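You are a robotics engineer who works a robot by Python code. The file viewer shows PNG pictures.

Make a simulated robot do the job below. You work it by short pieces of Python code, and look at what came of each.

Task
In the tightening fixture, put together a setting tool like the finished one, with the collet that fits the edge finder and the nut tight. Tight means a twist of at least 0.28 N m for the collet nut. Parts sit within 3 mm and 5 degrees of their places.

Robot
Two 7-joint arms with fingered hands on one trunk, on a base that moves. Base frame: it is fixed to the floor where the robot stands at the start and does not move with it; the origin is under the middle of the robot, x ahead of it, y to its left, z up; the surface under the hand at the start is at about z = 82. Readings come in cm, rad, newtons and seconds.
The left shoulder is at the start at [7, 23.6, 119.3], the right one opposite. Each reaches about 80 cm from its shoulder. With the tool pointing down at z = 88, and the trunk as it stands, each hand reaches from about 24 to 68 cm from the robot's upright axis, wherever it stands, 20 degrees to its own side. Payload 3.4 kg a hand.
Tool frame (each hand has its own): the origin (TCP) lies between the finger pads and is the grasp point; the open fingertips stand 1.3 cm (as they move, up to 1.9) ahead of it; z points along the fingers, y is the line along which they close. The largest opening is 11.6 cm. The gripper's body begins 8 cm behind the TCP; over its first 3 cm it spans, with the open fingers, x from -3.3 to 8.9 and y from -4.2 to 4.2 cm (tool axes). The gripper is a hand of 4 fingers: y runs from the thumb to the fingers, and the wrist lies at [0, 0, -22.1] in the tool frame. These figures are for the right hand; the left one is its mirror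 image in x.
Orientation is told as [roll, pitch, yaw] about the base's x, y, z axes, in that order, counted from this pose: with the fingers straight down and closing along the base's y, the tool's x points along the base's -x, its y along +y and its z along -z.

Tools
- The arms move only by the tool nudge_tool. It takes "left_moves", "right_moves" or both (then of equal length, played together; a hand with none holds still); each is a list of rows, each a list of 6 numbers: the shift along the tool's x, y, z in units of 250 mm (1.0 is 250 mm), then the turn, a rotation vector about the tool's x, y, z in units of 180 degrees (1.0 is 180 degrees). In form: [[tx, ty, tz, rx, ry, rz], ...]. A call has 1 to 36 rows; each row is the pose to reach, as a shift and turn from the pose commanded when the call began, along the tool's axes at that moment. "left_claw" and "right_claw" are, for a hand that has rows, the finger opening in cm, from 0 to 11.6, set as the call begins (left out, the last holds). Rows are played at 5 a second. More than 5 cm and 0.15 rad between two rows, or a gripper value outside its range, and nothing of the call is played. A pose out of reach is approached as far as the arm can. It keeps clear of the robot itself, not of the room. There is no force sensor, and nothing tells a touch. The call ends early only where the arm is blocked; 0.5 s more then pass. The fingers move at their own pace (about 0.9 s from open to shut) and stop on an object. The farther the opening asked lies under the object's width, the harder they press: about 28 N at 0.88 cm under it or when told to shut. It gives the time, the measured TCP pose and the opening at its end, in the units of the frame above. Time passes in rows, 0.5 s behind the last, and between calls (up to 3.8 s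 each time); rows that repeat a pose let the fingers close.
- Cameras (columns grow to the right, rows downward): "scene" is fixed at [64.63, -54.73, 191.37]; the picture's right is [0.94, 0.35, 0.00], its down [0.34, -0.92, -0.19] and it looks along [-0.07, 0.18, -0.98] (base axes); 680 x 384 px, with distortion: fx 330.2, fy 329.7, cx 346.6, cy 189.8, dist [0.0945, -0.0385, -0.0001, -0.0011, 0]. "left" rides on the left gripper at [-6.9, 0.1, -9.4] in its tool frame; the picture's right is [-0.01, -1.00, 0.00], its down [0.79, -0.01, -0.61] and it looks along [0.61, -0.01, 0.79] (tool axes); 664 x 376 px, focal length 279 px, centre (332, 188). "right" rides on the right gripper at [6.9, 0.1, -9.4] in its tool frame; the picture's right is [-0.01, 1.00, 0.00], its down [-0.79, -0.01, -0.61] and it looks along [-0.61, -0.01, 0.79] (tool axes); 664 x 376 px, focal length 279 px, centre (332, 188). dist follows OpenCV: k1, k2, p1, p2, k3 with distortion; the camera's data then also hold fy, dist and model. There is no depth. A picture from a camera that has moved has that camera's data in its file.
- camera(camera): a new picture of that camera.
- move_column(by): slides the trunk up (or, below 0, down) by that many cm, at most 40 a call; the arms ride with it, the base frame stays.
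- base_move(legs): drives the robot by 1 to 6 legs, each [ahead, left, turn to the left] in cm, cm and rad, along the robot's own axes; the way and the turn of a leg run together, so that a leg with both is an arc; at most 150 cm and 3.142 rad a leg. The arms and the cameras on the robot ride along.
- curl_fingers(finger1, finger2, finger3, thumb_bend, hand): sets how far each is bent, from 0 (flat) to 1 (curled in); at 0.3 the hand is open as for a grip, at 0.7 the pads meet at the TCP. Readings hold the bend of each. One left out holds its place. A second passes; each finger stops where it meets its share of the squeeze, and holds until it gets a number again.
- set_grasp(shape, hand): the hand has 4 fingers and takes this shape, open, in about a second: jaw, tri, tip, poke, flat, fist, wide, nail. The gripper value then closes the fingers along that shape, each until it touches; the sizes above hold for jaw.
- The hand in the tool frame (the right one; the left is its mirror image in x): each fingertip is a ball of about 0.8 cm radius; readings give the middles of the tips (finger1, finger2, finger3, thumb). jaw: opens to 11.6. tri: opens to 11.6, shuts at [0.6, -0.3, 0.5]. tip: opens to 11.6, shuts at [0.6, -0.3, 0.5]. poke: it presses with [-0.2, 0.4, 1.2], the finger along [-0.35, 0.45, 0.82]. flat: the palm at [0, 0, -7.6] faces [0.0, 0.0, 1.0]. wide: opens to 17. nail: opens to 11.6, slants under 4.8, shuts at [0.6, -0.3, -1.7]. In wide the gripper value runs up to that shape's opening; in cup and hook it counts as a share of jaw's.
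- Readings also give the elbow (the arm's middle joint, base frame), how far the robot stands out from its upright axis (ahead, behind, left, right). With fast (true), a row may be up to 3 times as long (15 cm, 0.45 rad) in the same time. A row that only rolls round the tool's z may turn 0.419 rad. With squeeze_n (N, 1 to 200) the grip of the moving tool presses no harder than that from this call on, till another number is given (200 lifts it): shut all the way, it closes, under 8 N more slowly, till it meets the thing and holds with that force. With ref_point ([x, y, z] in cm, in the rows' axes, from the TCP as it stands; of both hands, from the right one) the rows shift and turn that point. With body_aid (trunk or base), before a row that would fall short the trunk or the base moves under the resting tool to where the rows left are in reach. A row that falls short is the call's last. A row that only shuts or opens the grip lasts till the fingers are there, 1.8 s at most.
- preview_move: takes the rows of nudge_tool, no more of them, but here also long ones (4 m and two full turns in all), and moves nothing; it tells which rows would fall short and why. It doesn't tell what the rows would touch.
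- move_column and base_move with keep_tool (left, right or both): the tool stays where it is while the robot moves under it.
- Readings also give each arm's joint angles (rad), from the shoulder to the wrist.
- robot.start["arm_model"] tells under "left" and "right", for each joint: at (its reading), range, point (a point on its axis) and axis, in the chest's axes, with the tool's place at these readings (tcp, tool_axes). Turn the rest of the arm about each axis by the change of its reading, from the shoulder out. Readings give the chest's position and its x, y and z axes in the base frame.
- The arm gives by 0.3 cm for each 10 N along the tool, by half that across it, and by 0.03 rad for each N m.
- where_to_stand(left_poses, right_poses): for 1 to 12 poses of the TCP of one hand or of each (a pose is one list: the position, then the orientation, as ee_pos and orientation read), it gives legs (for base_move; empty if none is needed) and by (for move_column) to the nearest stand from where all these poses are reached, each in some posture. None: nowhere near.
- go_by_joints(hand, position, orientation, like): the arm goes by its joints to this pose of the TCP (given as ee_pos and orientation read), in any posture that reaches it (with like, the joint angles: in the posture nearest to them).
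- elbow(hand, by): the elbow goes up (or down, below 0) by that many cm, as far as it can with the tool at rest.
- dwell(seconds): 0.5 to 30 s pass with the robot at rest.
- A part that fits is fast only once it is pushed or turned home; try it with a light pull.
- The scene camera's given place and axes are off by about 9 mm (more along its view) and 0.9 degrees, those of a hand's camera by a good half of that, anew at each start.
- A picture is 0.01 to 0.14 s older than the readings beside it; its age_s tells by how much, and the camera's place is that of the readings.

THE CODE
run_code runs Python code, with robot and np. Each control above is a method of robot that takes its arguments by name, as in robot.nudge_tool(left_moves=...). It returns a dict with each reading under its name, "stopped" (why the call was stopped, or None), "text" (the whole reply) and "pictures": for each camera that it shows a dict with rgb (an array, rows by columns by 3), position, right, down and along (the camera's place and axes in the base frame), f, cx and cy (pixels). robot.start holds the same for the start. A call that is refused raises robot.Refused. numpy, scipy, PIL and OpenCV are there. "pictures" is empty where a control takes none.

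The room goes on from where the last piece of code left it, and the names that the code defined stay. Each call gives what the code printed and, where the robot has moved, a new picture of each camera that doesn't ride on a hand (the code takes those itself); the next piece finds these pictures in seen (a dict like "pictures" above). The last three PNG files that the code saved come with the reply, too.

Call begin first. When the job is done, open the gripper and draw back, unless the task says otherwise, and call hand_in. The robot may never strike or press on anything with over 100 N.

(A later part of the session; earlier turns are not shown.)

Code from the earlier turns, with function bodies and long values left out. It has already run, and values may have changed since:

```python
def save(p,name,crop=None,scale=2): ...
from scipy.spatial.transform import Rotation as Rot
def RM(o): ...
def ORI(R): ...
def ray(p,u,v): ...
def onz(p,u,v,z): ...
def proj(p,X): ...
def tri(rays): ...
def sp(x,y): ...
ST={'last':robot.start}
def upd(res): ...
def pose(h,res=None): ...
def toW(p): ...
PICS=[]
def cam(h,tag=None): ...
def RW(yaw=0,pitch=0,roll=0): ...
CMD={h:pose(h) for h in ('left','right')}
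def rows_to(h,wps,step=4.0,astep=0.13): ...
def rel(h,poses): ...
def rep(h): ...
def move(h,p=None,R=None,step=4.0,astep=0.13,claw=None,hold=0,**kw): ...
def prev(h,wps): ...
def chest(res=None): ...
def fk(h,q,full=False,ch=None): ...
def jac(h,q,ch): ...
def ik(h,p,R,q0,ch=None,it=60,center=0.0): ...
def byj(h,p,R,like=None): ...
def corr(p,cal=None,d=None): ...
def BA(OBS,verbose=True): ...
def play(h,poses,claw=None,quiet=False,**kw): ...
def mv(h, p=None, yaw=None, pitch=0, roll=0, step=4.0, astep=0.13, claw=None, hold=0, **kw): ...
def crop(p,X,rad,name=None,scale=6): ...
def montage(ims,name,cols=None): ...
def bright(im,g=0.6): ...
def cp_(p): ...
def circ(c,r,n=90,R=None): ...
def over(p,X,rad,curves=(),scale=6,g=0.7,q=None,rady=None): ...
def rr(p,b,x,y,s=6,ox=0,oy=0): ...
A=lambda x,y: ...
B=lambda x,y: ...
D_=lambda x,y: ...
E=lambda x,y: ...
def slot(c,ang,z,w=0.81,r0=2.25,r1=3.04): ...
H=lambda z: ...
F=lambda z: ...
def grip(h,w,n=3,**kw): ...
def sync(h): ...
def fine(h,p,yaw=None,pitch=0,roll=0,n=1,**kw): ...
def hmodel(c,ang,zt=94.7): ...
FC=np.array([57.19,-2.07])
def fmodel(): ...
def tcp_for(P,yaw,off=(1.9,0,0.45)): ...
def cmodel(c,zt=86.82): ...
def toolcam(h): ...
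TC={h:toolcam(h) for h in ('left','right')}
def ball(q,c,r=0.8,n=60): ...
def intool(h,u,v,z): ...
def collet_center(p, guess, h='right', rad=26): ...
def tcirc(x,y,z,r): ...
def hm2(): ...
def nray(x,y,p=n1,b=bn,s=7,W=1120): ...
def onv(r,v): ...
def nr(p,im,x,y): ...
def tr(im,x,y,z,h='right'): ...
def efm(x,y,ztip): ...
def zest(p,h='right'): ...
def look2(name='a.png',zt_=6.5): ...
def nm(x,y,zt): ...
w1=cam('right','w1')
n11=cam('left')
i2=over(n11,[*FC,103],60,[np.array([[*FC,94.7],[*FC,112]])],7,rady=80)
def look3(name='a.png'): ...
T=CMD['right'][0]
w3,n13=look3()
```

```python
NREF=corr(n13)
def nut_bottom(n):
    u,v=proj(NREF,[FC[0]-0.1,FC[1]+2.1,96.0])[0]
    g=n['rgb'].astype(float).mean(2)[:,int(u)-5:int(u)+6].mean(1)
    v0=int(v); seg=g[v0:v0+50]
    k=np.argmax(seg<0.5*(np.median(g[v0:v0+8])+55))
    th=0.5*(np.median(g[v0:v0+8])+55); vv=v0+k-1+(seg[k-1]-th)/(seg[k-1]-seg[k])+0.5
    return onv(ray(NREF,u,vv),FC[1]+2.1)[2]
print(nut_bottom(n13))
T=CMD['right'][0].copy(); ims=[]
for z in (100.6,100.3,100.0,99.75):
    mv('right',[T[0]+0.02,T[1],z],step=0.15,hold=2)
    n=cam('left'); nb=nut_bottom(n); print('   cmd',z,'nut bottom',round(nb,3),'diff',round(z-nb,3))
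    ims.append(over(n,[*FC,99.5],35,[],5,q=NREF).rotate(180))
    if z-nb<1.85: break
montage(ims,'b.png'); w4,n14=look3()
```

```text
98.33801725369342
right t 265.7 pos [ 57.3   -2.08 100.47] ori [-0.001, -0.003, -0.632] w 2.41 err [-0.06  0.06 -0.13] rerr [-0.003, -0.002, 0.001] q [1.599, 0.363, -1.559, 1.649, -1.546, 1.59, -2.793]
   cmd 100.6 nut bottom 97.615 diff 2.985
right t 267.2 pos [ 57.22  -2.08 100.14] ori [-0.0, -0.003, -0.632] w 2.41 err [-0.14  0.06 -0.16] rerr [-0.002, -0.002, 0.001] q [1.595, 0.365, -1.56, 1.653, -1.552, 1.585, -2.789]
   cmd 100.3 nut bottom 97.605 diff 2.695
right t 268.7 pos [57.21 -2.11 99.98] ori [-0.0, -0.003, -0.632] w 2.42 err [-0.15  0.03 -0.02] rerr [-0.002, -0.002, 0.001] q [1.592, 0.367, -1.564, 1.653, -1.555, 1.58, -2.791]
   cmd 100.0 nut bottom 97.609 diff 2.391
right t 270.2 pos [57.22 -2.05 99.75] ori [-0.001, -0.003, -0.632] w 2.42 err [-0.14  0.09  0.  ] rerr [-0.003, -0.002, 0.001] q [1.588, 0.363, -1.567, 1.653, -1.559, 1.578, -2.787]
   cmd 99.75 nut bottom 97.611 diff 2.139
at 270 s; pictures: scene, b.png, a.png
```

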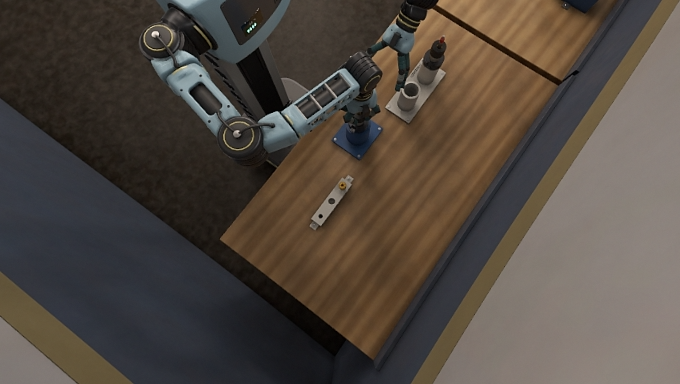

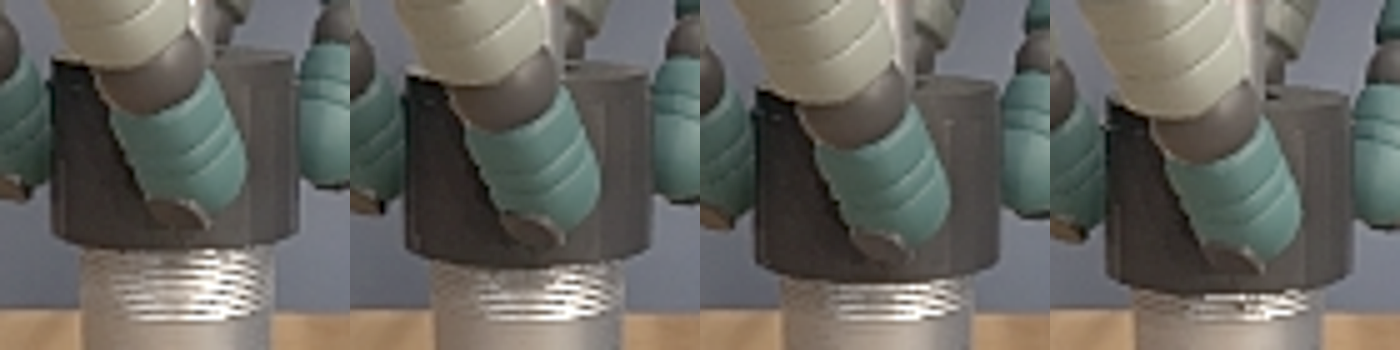

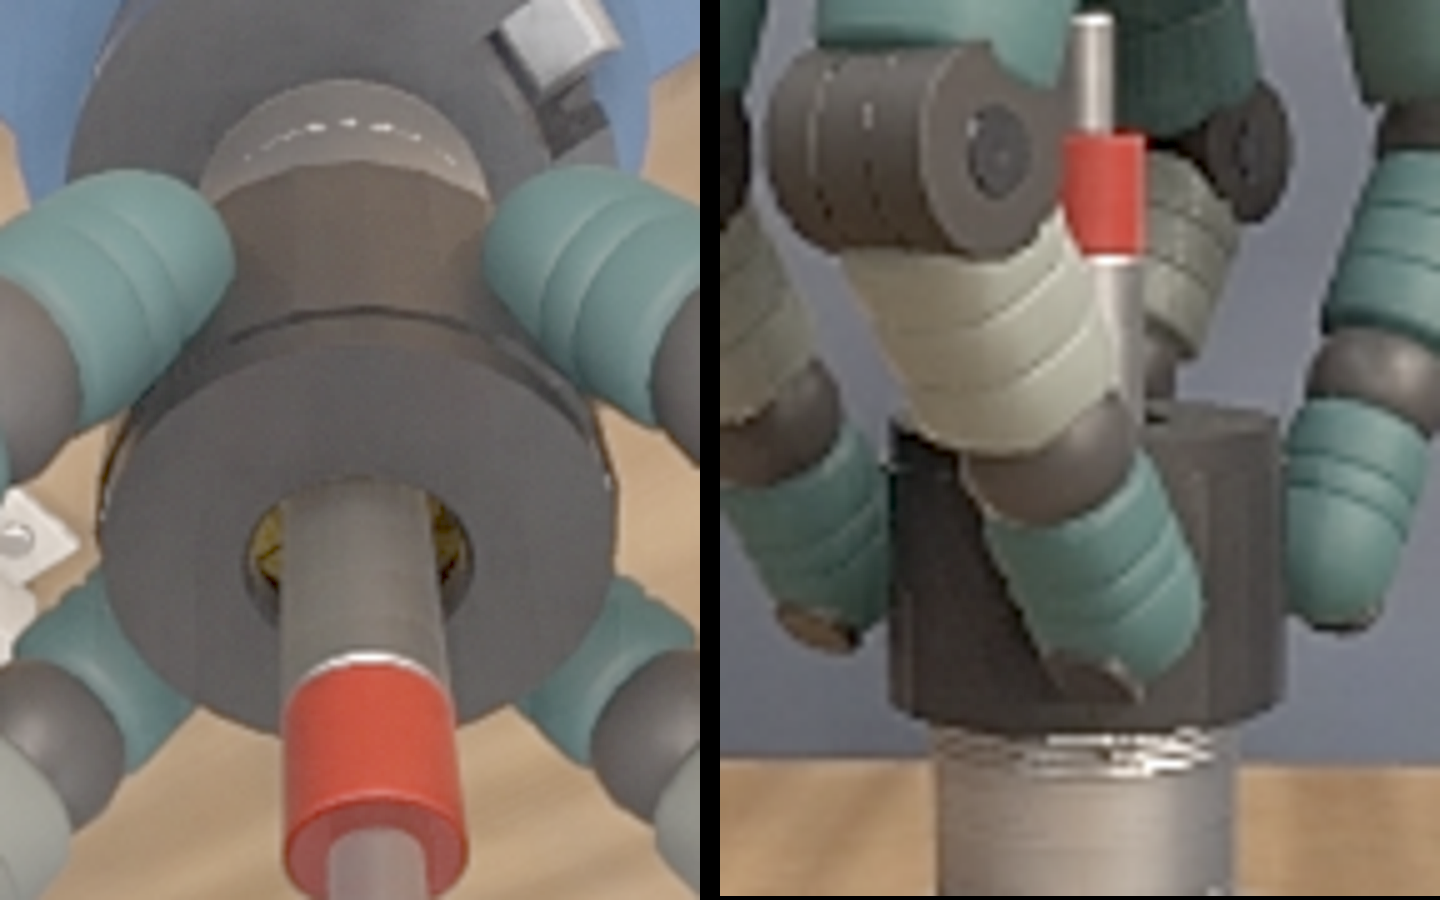

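```python
def nut_bottom(n):
    g=n['rgb'].astype(float).mean(2); out=[]
    for s in (-1,1):
        X=np.array([57.08+s*1.82,FC[1]+1.05,96.3]); u,v=proj(NREF,X)[0]
        col=g[:,int(u)-0:int(u)+1].mean(1); v0=int(v); seg=col[v0:v0+45]
        th=88; k=np.argmax(seg<th); vv=v0+k-1+(seg[k-1]-th)/(seg[k-1]-seg[k])+0.5
        out.append(onv(ray(NREF,u,vv),FC[1]+1.05)[2])
    return np.array(out)
for p in PICS[n13['id']:]:
    if p['hand']=='left': print(p['id'],nut_bottom(p))
mv('right',[T[0]+0.02,T[1],99.5],step=0.15,hold=2)
w5,n15=look3(); print(nut_bottom(n15))
```

```text
90 [97.36 97.33]
91 [97.38 97.33]
92 [97.34 97.32]
93 [97.34 97.33]
94 [97.4  97.34]
96 [97.37 97.33]
right t 271.7 pos [57.38 -2.01 99.52] ori [0.0, -0.004, -0.632] w 2.42 err [0.02 0.13 0.02] rerr [-0.002, -0.003, 0.001] q [1.587, 0.361, -1.567, 1.651, -1.56, 1.576, -2.787]
[97.35 97.32]
at 272 s; pictures: scene, a.png
```

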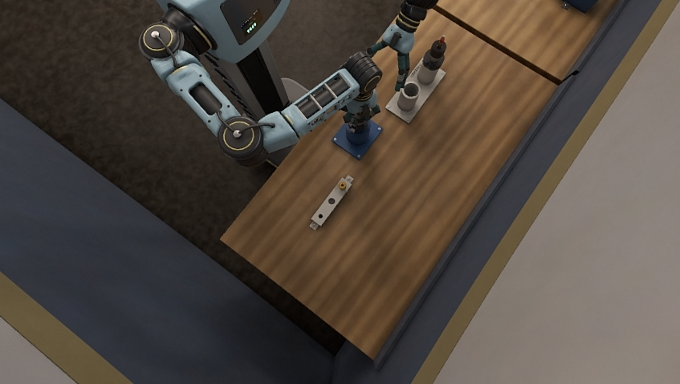

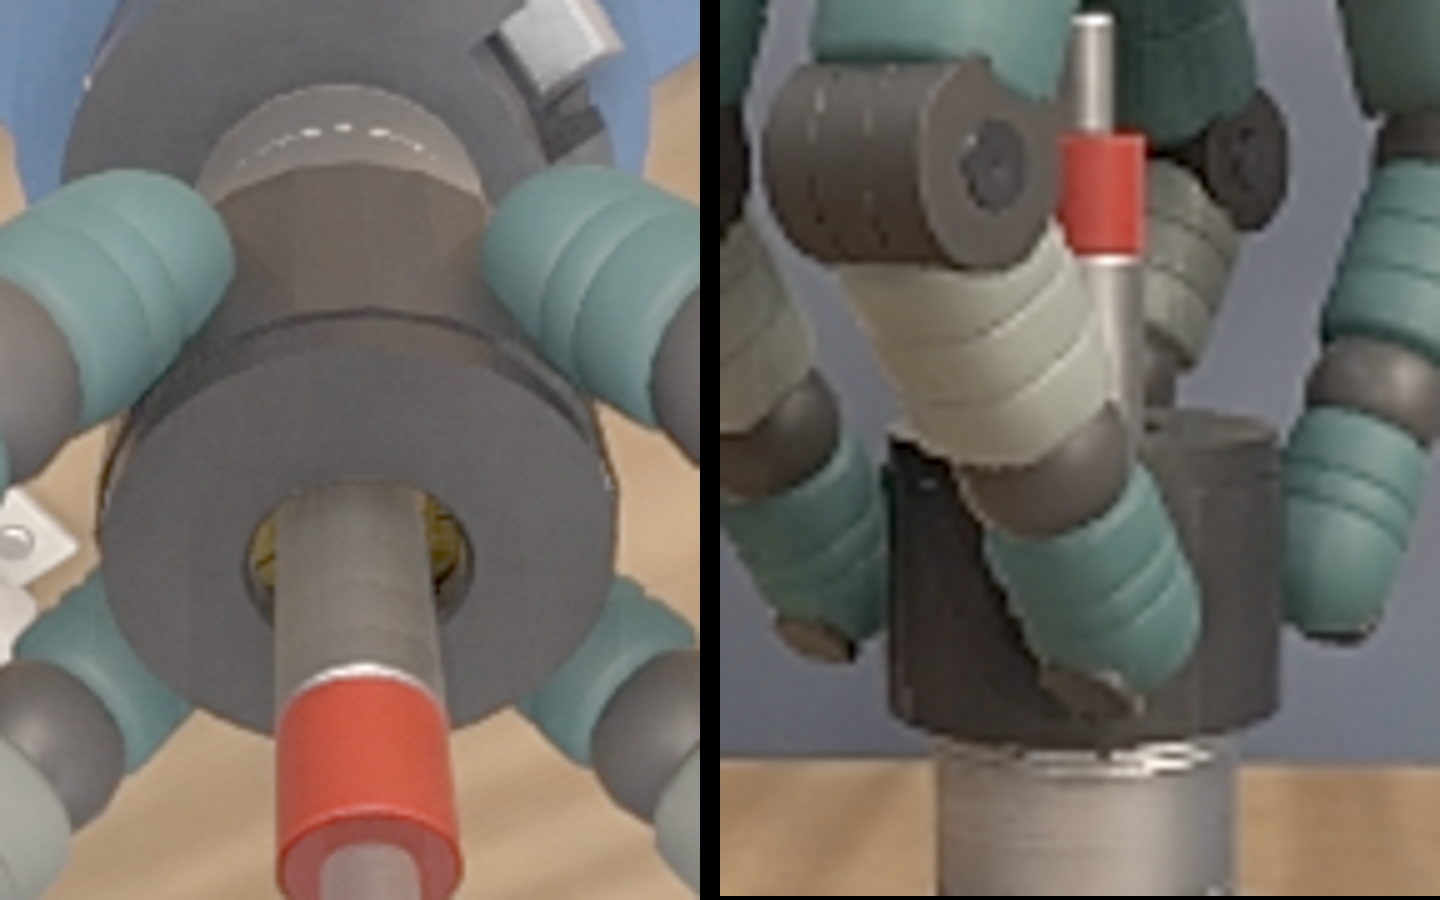

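```python
def nut_bottom(n):
    g=n['rgb'].astype(float).max(2); out=[]
    for s in (-1,1):
        X=np.array([57.08+s*1.82,FC[1]+1.05,96.3]); u,v=proj(NREF,X)[0]
        col=g[:,int(u)]; v0=int(v); seg=col[v0:v0+45]
        th=82; k=np.argmax(seg<th); vv=v0+k-1+(seg[k-1]-th)/(seg[k-1]-seg[k])+0.5
        out.append(onv(ray(NREF,u,vv),FC[1]+1.05)[2])
    return np.array(out)
for p in PICS[n13['id']:]:
    if p['hand']=='left': print(p['id'],nut_bottom(p))
XY=np.array([T[0]+0.0,T[1]-0.02])
def turn(yaw,z,astep=0.15,hold=2,xy=None,**kw):
    xy=XY if xy is None else xy
    mv('right',[xy[0],xy[1],z],yaw,astep=astep*0.999,hold=hold,**kw)
    e=cam('right'); n=cam('left'); print('    nut bottom',nut_bottom(n),'tips',ST['last']['right_fingertips']); return e,n
def show(L,name='a.png'):
    ims=[over(e,[0,0,0.5],70,[],3,q=TC['right'],g=0.5,rady=90) for e,n in L]+[over(n,[*FC,99.5],42,[],5,rady=54,q=NREF).rotate(180) for e,n in L]
    montage(ims,name,len(L))
L=[turn(5.65-0.9,99.5),turn(5.65-1.8,99.47)]
show([(w5,n15)]+L)
```

```text
90 [97.41 97.37]
91 [97.42 97.37]
92 [97.41 97.36]
93 [97.41 97.37]
94 [97.8  97.38]
96 [97.42 97.37]
98 [97.41 97.36]
right t 274.2 pos [57.26 -2.23 99.47] ori [-0.003, -0.006, -1.528] w 2.42 err [-0.08 -0.07 -0.03] rerr [-0.006, 0.003, 0.005] q [1.583, 0.358, -1.566, 1.644, -1.562, 1.583, -1.895]
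    nut bottom [97.42 97.36] tips [[1.91, 1.71, 0.43], [-1.89, 1.73, 0.38], [-1.9, -1.86, 0.4], [1.85, -1.81, 0.36]]
right t 276.7 pos [57.24 -2.28 99.45] ori [0.005, -0.001, -2.427] w 2.42 err [-0.1  -0.12 -0.02] rerr [-0.004, -0.003, 0.006] q [1.574, 0.361, -1.571, 1.651, -1.573, 1.574, -0.993]
    nut bottom [97.41 97.37] tips [[1.91, 1.71, 0.43], [-1.89, 1.73, 0.38], [-1.9, -1.86, 0.4], [1.85, -1.81, 0.36]]
at 277 s; pictures: scene, a.png
```

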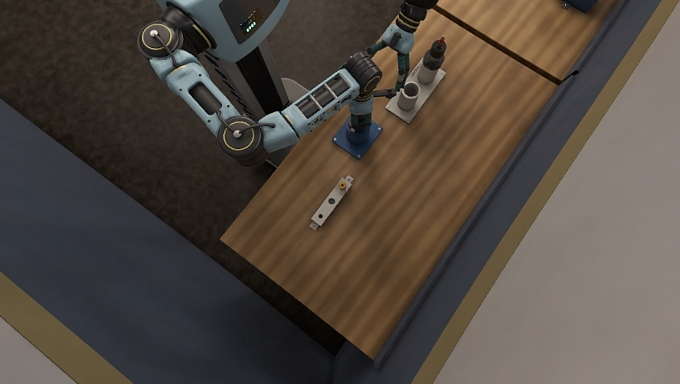

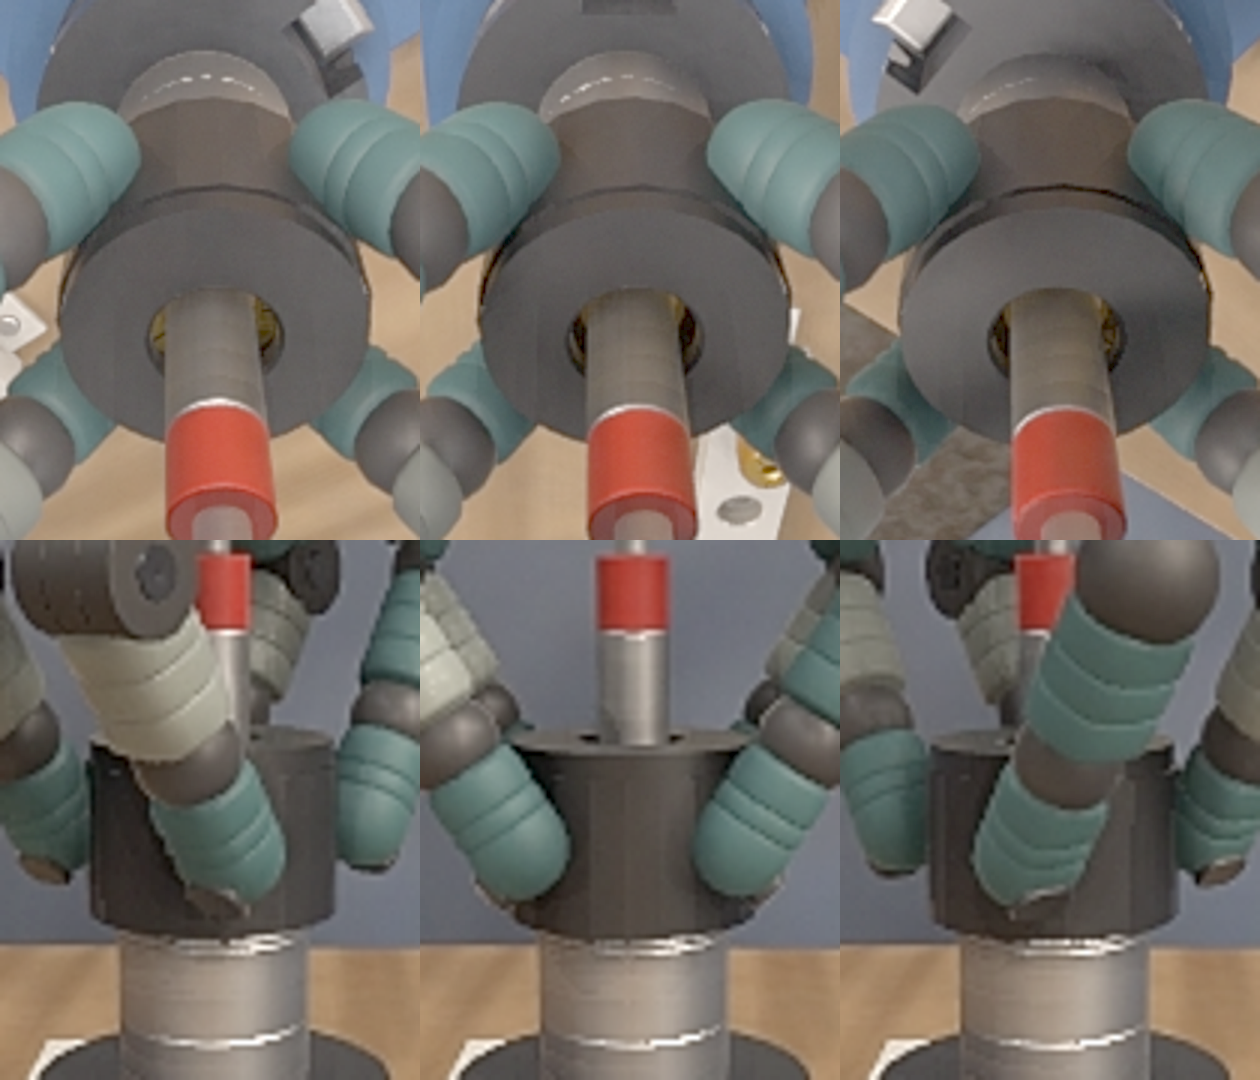

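```python
u,v=proj(NREF,[57.08,FC[1]+2.1,96.0])[0];print(u,v)
for n in (n14,n15,L[0][1],L[1][1]):
    print(n['rgb'].astype(float).mean(2)[int(v)+8:int(v)+28,int(u)-14:int(u)-6].mean(1).round().astype(int), n['rgb'].astype(float).mean(2)[int(v)+12:int(v)+24,int(u)-4:int(u)+4].mean(1).round().astype(int))
def nut_bottom(n):
    g=n['rgb'].astype(float).mean(2); u,v=proj(NREF,[57.08,FC[1]+2.1,98.0])[0]; v0=int(v)
    seg=g[v0-22:v0+1,int(u)-6:int(u)+7].mean(1)[::-1]
    k=np.argmax(seg>95); vv=v0-(k-1)-(95-seg[k-1])/(seg[k]-seg[k-1])+0.5
    return round(onv(ray(NREF,u,vv),FC[1]+2.1)[2],3)
print([nut_bottom(n) for n in (n14,n15,L[0][1],L[1][1])])
```

```text
347.49107407616293 158.08020093457097
[132 132 132 135 133 135 135 133 128 119 138 217 140 164 144  59  44  47  48  47] [127 126 125 119 122  90 129  87  91  70 153  28]
[124 125 125 126 126 126 123 122 116 109 123 201 131 153  39  44  47  46  49  48] [119 119 114 113  98  78 119  81  91  30  28  29]
[124 127 124 123 123 123 116 115 108  97 144 178 150  99  36  44  45  45  44  43] [122 122 112 110 100  78 125  72  87  37  43  44]
[127 129 129 130 129 129 124 122 115  96 171 171 162  67  43  47  48  47  47  45] [120 116 120 107 105  80 143  80 156  28  33  34]
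[np.float64(97.886), np.float64(97.704), np.float64(97.699), np.float64(97.725)]
at 277 s; pictures: none, as the robot has not moved
```

```python
def nut_bottom(n):
    g=n['rgb'].astype(float).mean(2); u,v=proj(NREF,[57.08,FC[1]+2.1,98.0])[0]; v0=int(v)
    seg=g[v0-22:v0+1,int(u)-14:int(u)-6].mean(1)[::-1]
    th=78;k=np.argmax(seg>th); vv=v0-(k-1)-(th-seg[k-1])/(seg[k]-seg[k-1])+0.5
    return round(float(onv(ray(NREF,u-10,vv),FC[1]+1.9)[2]),3)
print([nut_bottom(n) for n in (n14,n15,L[0][1],L[1][1])])
XY=XY+[0,0.05]
L=[turn(3.0,99.43),turn(2.1,99.40),turn(1.2,99.37)]
show(L)
```

```text
[97.878, 97.786, 97.759, 97.722]
right t 279.0 pos [57.24 -2.11 99.45] ori [0.003, 0.002, 2.998] w 2.4 err [-0.1   0.    0.02] rerr [-0.003, -0.002, -0.002] q [1.567, 0.36, -1.564, 1.648, -1.578, 1.578, -0.138]
    nut bottom 97.675 tips [[1.91, 1.71, 0.43], [-1.89, 1.73, 0.38], [-1.9, -1.86, 0.4], [1.85, -1.81, 0.36]]
right t 281.5 pos [57.19 -2.09 99.42] ori [0.004, 0.001, 2.104] w 2.42 err [-0.15  0.02  0.02] rerr [-0.003, 0.003, 0.004] q [1.56, 0.36, -1.557, 1.648, -1.581, 1.585, 0.756]
    nut bottom 97.641 tips [[1.91, 1.71, 0.43], [-1.89, 1.73, 0.38], [-1.9, -1.86, 0.4], [1.85, -1.81, 0.36]]
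right t 284.0 pos [57.21 -1.98 99.43] ori [0.004, 0.003, 1.202] w 2.42 err [-0.13  0.13  0.06] rerr [-0.001, 0.005, 0.002] q [1.552, 0.36, -1.548, 1.644, -1.585, 1.588, 1.656]
    nut bottom 97.614 tips [[1.91, 1.71, 0.43], [-1.89, 1.73, 0.38], [-1.9, -1.86, 0.4], [1.85, -1.81, 0.36]]
at 284 s; pictures: scene, a.png
```

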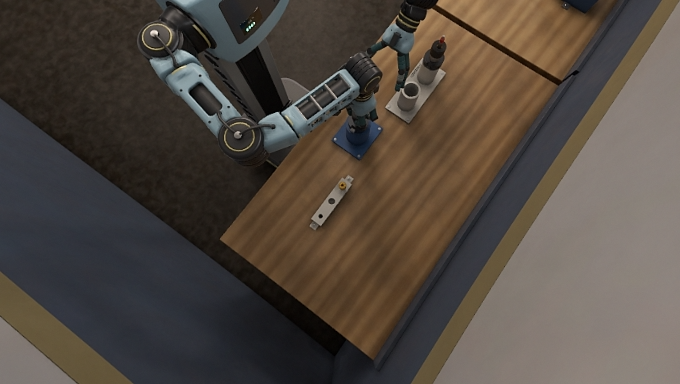

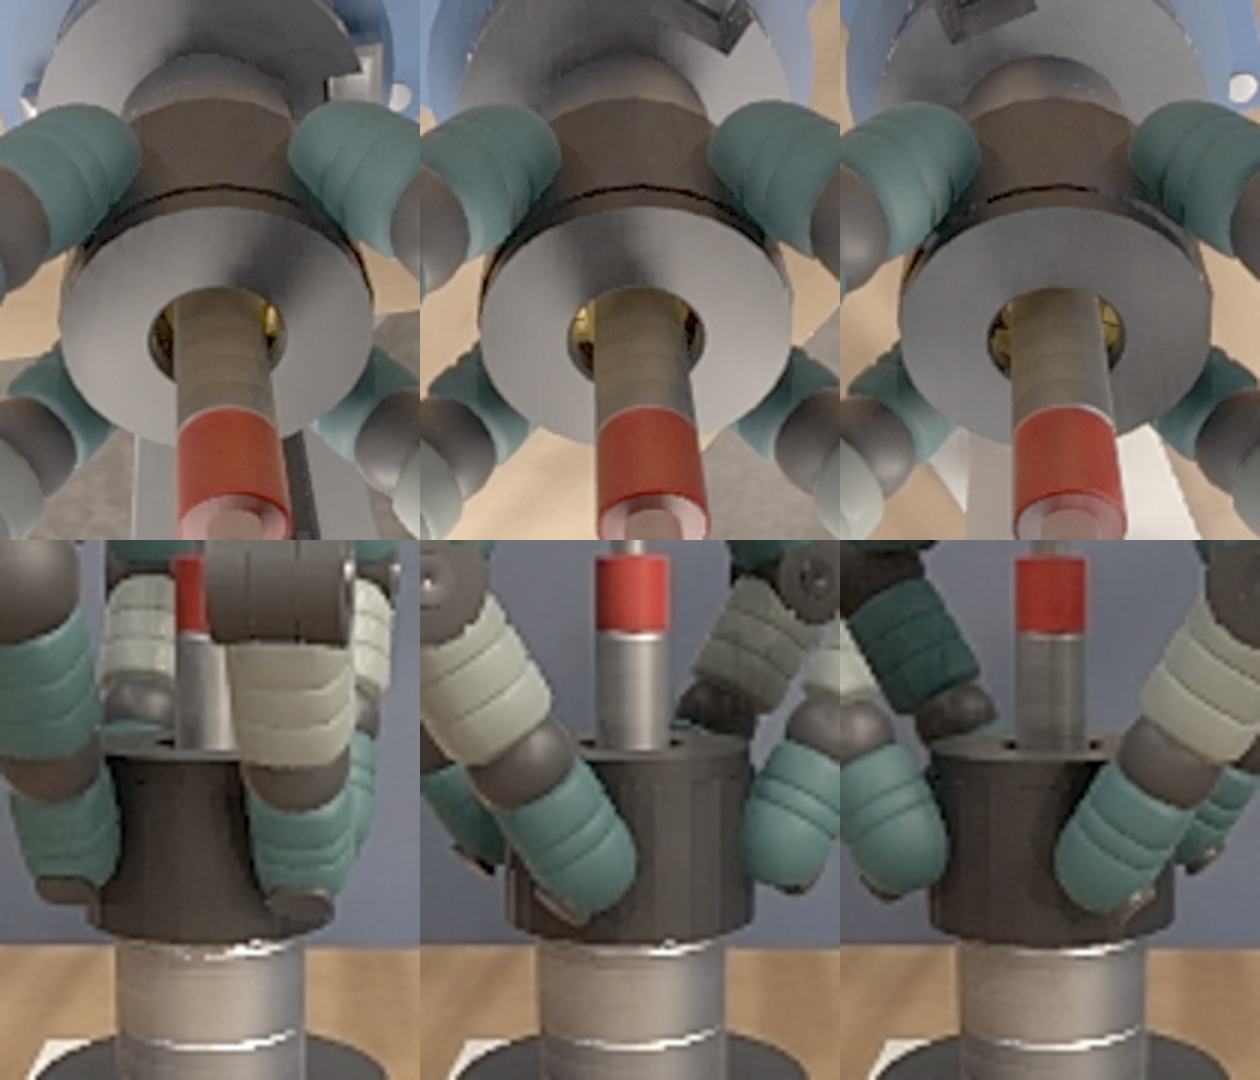

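```python
L=[turn(0.05,99.33)]
grip('right',5.0,4); rep('right')
n=cam('left');print('released',nut_bottom(n))
L.append(turn(5.7,99.3,astep=0.14,hold=3))
show(L)
```

```text
right t 286.7 pos [57.17 -2.04 99.38] ori [-0.001, -0.001, 0.051] w 2.42 err [-0.17  0.07  0.05] rerr [-0.001, -0.001, 0.001] q [1.543, 0.36, -1.538, 1.649, -1.599, 1.595, 2.812]
    nut bottom 97.625 tips [[1.91, 1.71, 0.43], [-1.89, 1.73, 0.38], [-1.9, -1.86, 0.4], [1.85, -1.81, 0.36]]
right claw 5.0 -> 4.95 [0.53, 0.53, 0.53, 0.53] [[1.92, 3.3, 0.42], [-1.83, 3.24, 0.49], [-1.9, -3.29, 0.54], [1.9, -3.32, 0.51]]
right t 288.4 pos [57.2  -1.97 99.28] ori [-0.003, 0.003, 0.052] w 4.95 err [-0.14  0.14 -0.05] rerr [-0.003, 0.003, 0.002] q [1.539, 0.358, -1.539, 1.646, -1.6, 1.593, 2.81]
released 97.621
right t 298.0 pos [57.24 -2.06 99.26] ori [-0.005, 0.0, -0.58] w 4.95 err [-0.1   0.05 -0.04] rerr [-0.004, 0.003, 0.003] q [1.548, 0.358, -1.552, 1.644, -1.592, 1.588, -2.843]
    nut bottom 97.632 tips [[1.92, 3.3, 0.42], [-1.83, 3.24, 0.49], [-1.9, -3.29, 0.54], [1.9, -3.32, 0.51]]
at 298 s; pictures: scene, a.png
```

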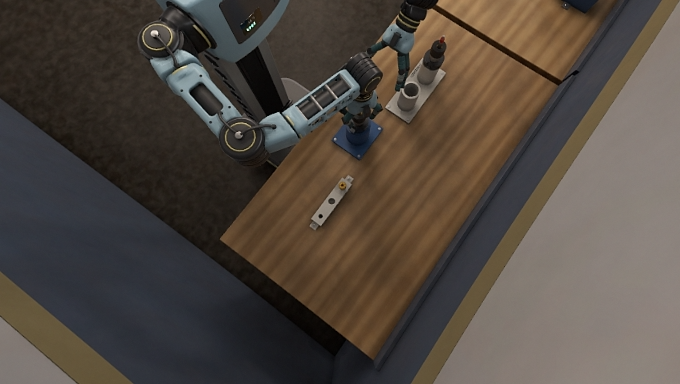

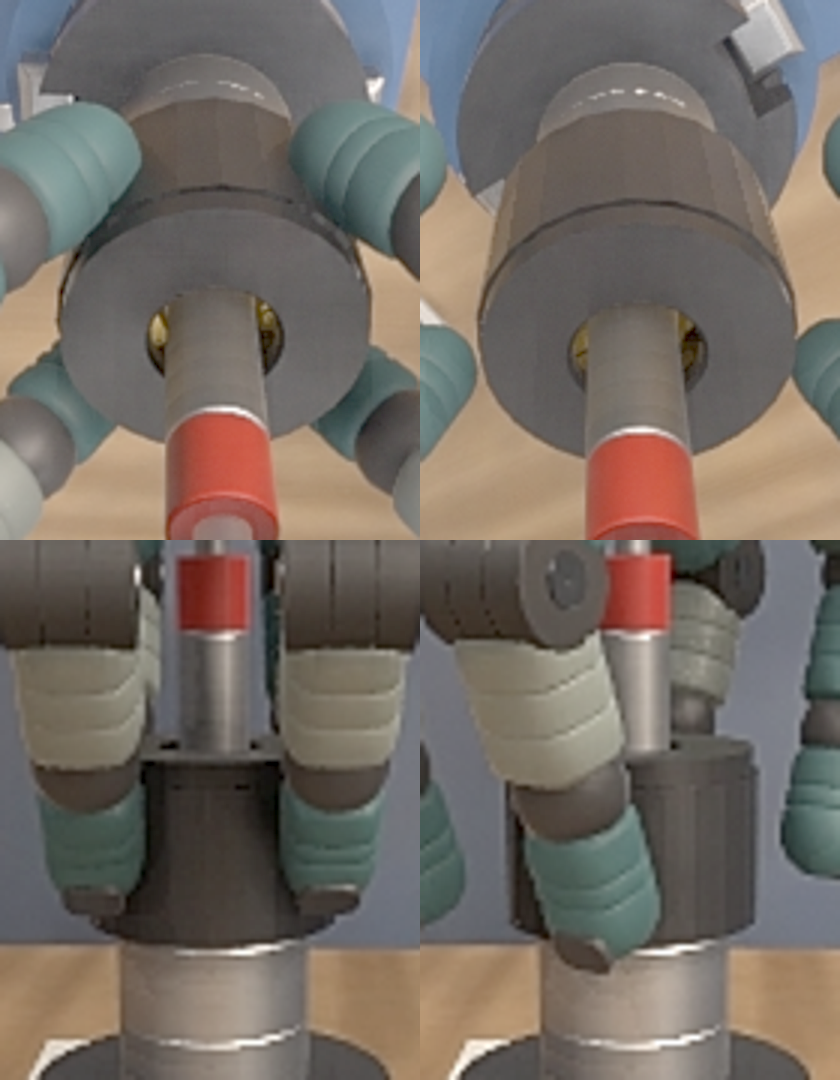

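```python
mv('right',[XY[0],XY[1],99.5],hold=2,claw=3.4)
grip('right',0,6,squeeze_n=14); rep('right')
L=[turn(5.7,99.5,hold=0),turn(5.7,99.75,hold=2),turn(5.7,99.4,hold=1)]
show(L,'b.png')
L=[]
for y,z in ((4.9,99.33),(4.1,99.30),(3.3,99.27)):
    L.append(turn(y,z))
    if abs(Rot.from_matrix(pose('right')[1]@CMD['right'][1].T).as_rotvec()[2])>0.012: break
show(L)
```

```text
right t 299.0 pos [57.28 -1.99 99.22] ori [-0.006, 0.002, -0.582] w 3.33 err [-0.06  0.12 -0.28] rerr [-0.004, 0.005, 0.001] q [1.55, 0.356, -1.548, 1.642, -1.588, 1.59, -2.841]
right claw 0 -> 2.32 [0.64, 0.63, 0.63, 0.62] [[1.84, 1.78, 0.41], [-1.9, 1.78, 0.39], [-1.95, -1.89, 0.38], [1.9, -1.86, 0.43]]
right t 301.2 pos [57.19 -2.11 99.27] ori [-0.007, 0.0, -0.582] w 2.32 err [-0.15 -0.   -0.23] rerr [-0.006, 0.004, 0.001] q [1.55, 0.356, -1.55, 1.642, -1.59, 1.59, -2.841]
right t 301.5 pos [57.19 -2.11 99.28] ori [-0.007, 0.0, -0.582] w 2.32 err [-0.15 -0.   -0.22] rerr [-0.006, 0.004, 0.001] q [1.55, 0.356, -1.55, 1.642, -1.59, 1.592, -2.843]
    nut bottom 97.629 tips [[1.84, 1.78, 0.41], [-1.9, 1.78, 0.39], [-1.95, -1.89, 0.38], [1.9, -1.86, 0.43]]
right t 302.3 pos [57.2  -2.07 99.32] ori [-0.007, 0.0, -0.582] w 2.29 err [-0.14  0.04 -0.43] rerr [-0.006, 0.004, 0.001] q [1.552, 0.354, -1.548, 1.644, -1.588, 1.592, -2.838]
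    nut bottom 97.628 tips [[1.84, 1.78, 0.41], [-1.9, 1.78, 0.39], [-1.95, -1.89, 0.38], [1.9, -1.86, 0.43]]
right t 302.8 pos [57.23 -2.07 99.3 ] ori [-0.005, 0.0, -0.583] w 2.29 err [-0.11  0.04 -0.1 ] rerr [-0.004, 0.003, 0.0] q [1.55, 0.354, -1.55, 1.642, -1.59, 1.592, -2.84]
    nut bottom 97.612 tips [[1.84, 1.78, 0.41], [-1.9, 1.78, 0.39], [-1.95, -1.89, 0.38], [1.9, -1.86, 0.43]]
right t 304.6 pos [57.37 -1.95 99.2 ] ori [-0.005, -0.007, -1.38] w 2.24 err [ 0.03  0.16 -0.13] rerr [-0.008, 0.004, 0.003] q [1.543, 0.351, -1.543, 1.639, -1.597, 1.599, -2.042]
    nut bottom 97.623 tips [[1.92, 1.75, 0.41], [-1.9, 1.78, 0.39], [-1.95, -1.89, 0.38], [1.9, -1.86, 0.43]]
right t 306.8 pos [57.36 -1.97 99.17] ori [-0.004, -0.003, -2.184] w 2.21 err [ 0.02  0.14 -0.13] rerr [-0.0, 0.005, -0.001] q [1.532, 0.356, -1.531, 1.642, -1.604, 1.6, -1.243]
    nut bottom 97.604 tips [[1.88, 1.8, 0.42], [-1.9, 1.78, 0.39], [-1.97, -1.74, 0.39], [1.9, -1.86, 0.43]]
right t 309.1 pos [57.24 -2.11 99.15] ori [0.004, -0.001, -2.987] w 2.27 err [-0.1   0.   -0.12] rerr [-0.004, 0.0, -0.004] q [1.524, 0.356, -1.522, 1.646, -1.614, 1.609, -0.436]
    nut bottom 97.596 tips [[1.88, 1.8, 0.42], [-1.9, 1.78, 0.39], [-1.97, -1.74, 0.39], [1.87, -1.72, 0.4]]
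at 309 s; pictures: scene, b.png, a.png
```

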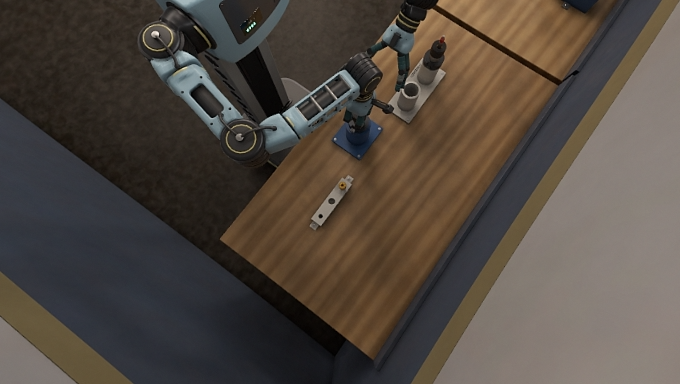

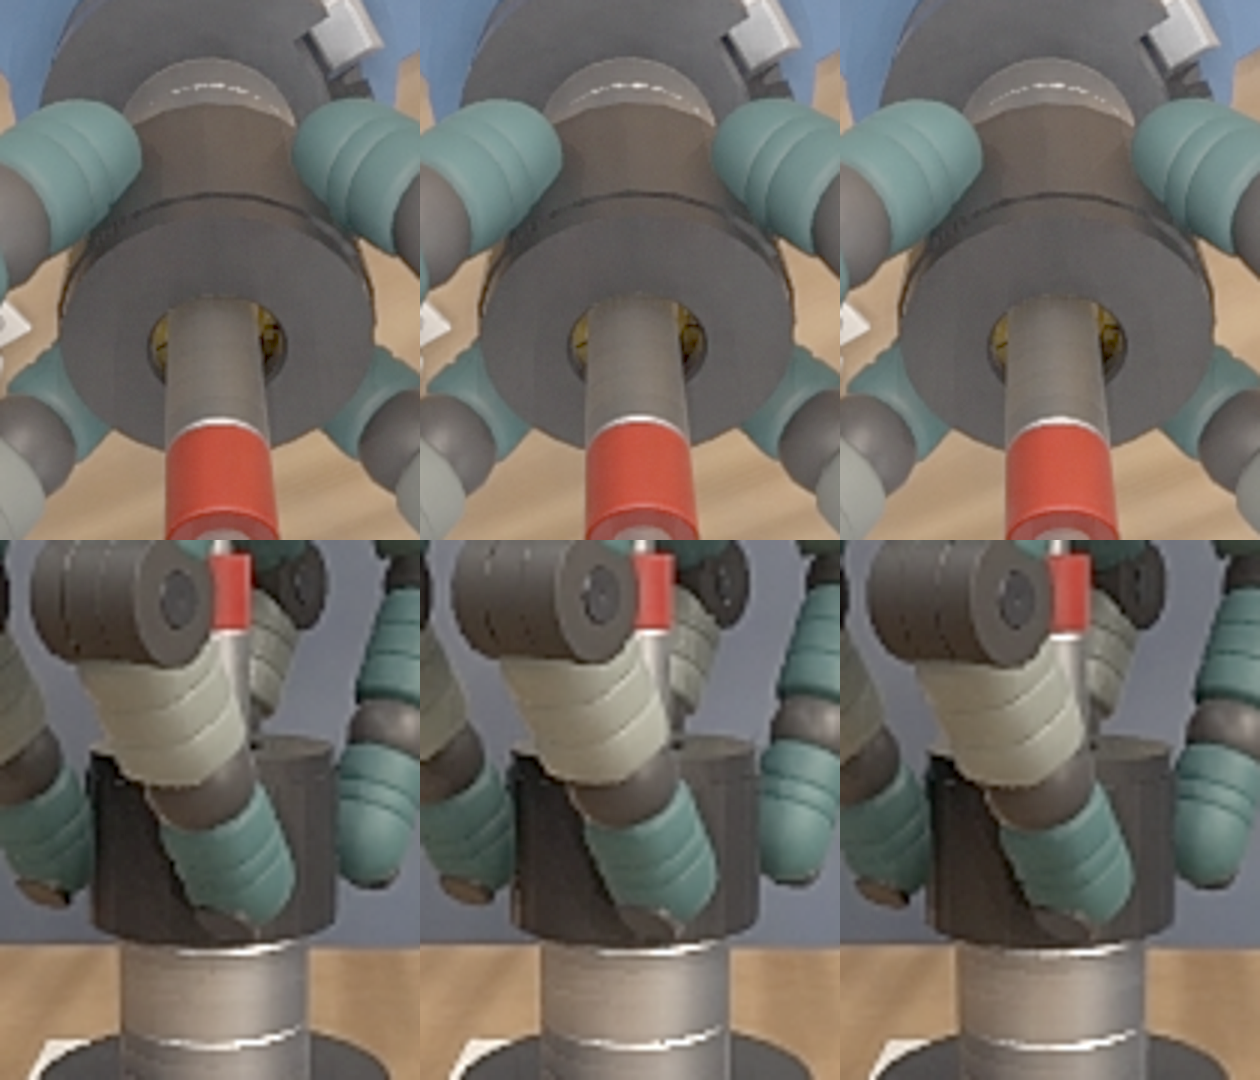

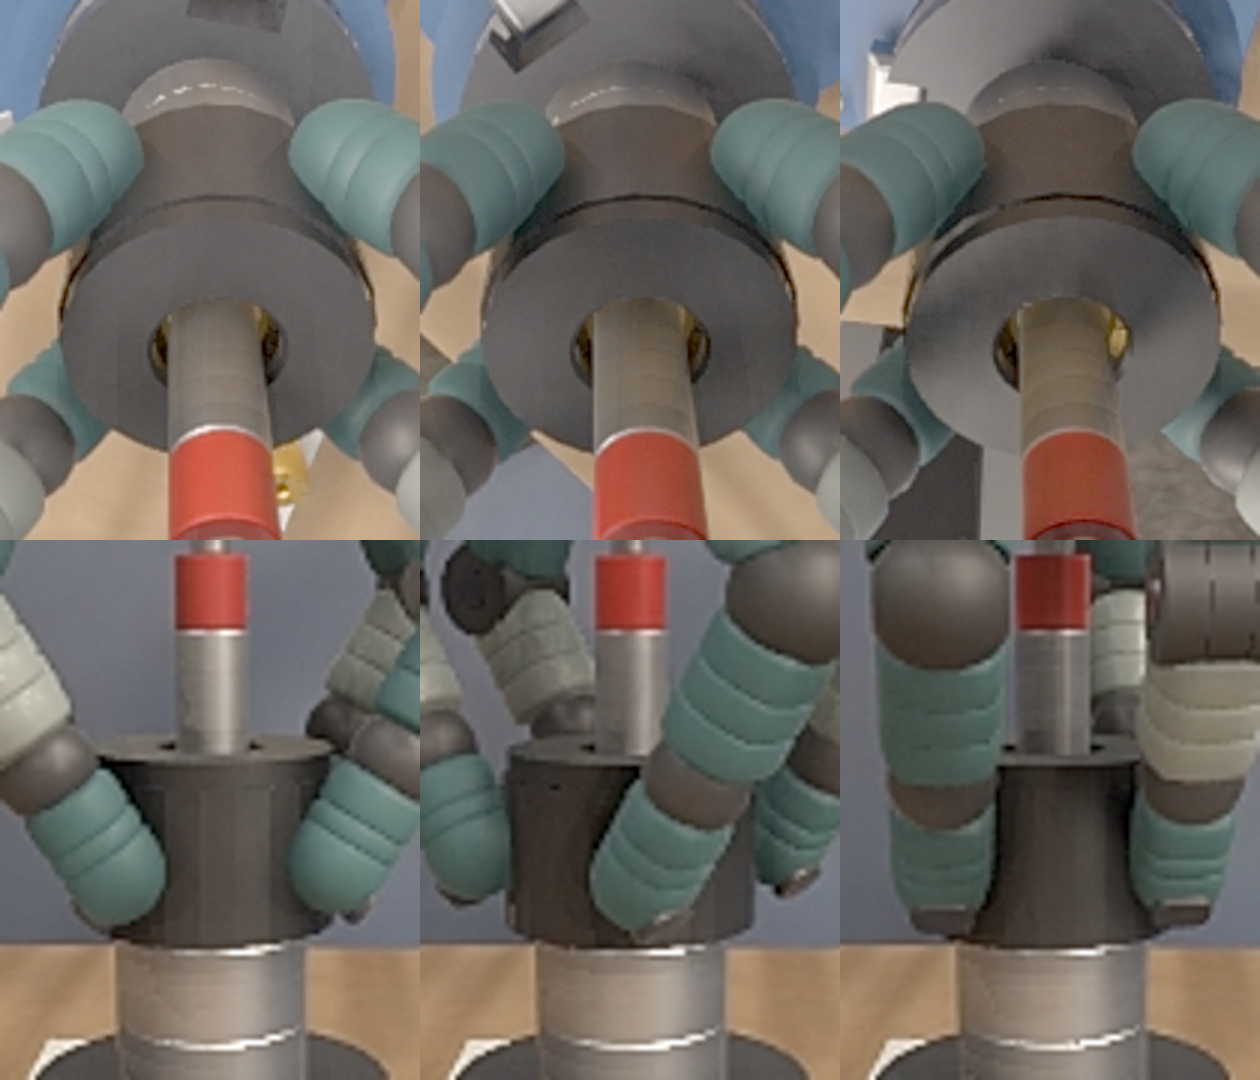

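```python
def lag(): return Rot.from_matrix(pose('right')[1]@CMD['right'][1].T).as_rotvec()[2]
L=[]
for y,z in ((2.5,99.26),(1.7,99.24),(0.9,99.22),(0.1,99.20)):
    L.append(turn(y,z))
    if abs(lag())>0.012: break
show(L)
```

```text
right t 311.4 pos [57.24 -2.14 99.12] ori [0.003, -0.003, 2.495] w 2.3 err [-0.1  -0.03 -0.14] rerr [-0.001, 0.004, -0.005] q [1.511, 0.356, -1.51, 1.644, -1.625, 1.616, 0.363]
    nut bottom 97.546 tips [[1.88, 1.8, 0.42], [-1.9, 1.78, 0.39], [-1.97, -1.74, 0.39], [1.87, -1.72, 0.4]]
right t 313.7 pos [57.23 -2.14 99.11] ori [0.003, -0.002, 1.694] w 2.3 err [-0.11 -0.03 -0.13] rerr [0.002, 0.003, -0.006] q [1.497, 0.354, -1.494, 1.642, -1.635, 1.627, 1.161]
    nut bottom 97.474 tips [[1.88, 1.8, 0.42], [-1.9, 1.78, 0.39], [-1.97, -1.74, 0.39], [1.88, -1.8, 0.38]]
right t 316.0 pos [57.31 -1.88 99.15] ori [0.0, 0.002, 0.898] w 2.31 err [-0.03  0.23 -0.07] rerr [-0.002, 0.001, -0.002] q [1.485, 0.351, -1.48, 1.642, -1.649, 1.641, 1.96]
    nut bottom 97.436 tips [[1.88, 1.8, 0.42], [-1.9, 1.78, 0.39], [-1.97, -1.74, 0.39], [1.88, -1.8, 0.38]]
right t 318.3 pos [57.3  -1.85 99.13] ori [-0.004, 0.001, 0.1] w 2.25 err [-0.04  0.26 -0.07] rerr [-0.004, 0.001, 0.0] q [1.466, 0.349, -1.461, 1.641, -1.665, 1.656, 2.756]
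    nut bottom 97.445 tips [[1.84, 1.63, 0.41], [-1.9, 1.78, 0.39], [-1.97, -1.74, 0.39], [1.85, -1.74, 0.38]]
at 318 s; pictures: scene, a.png
```

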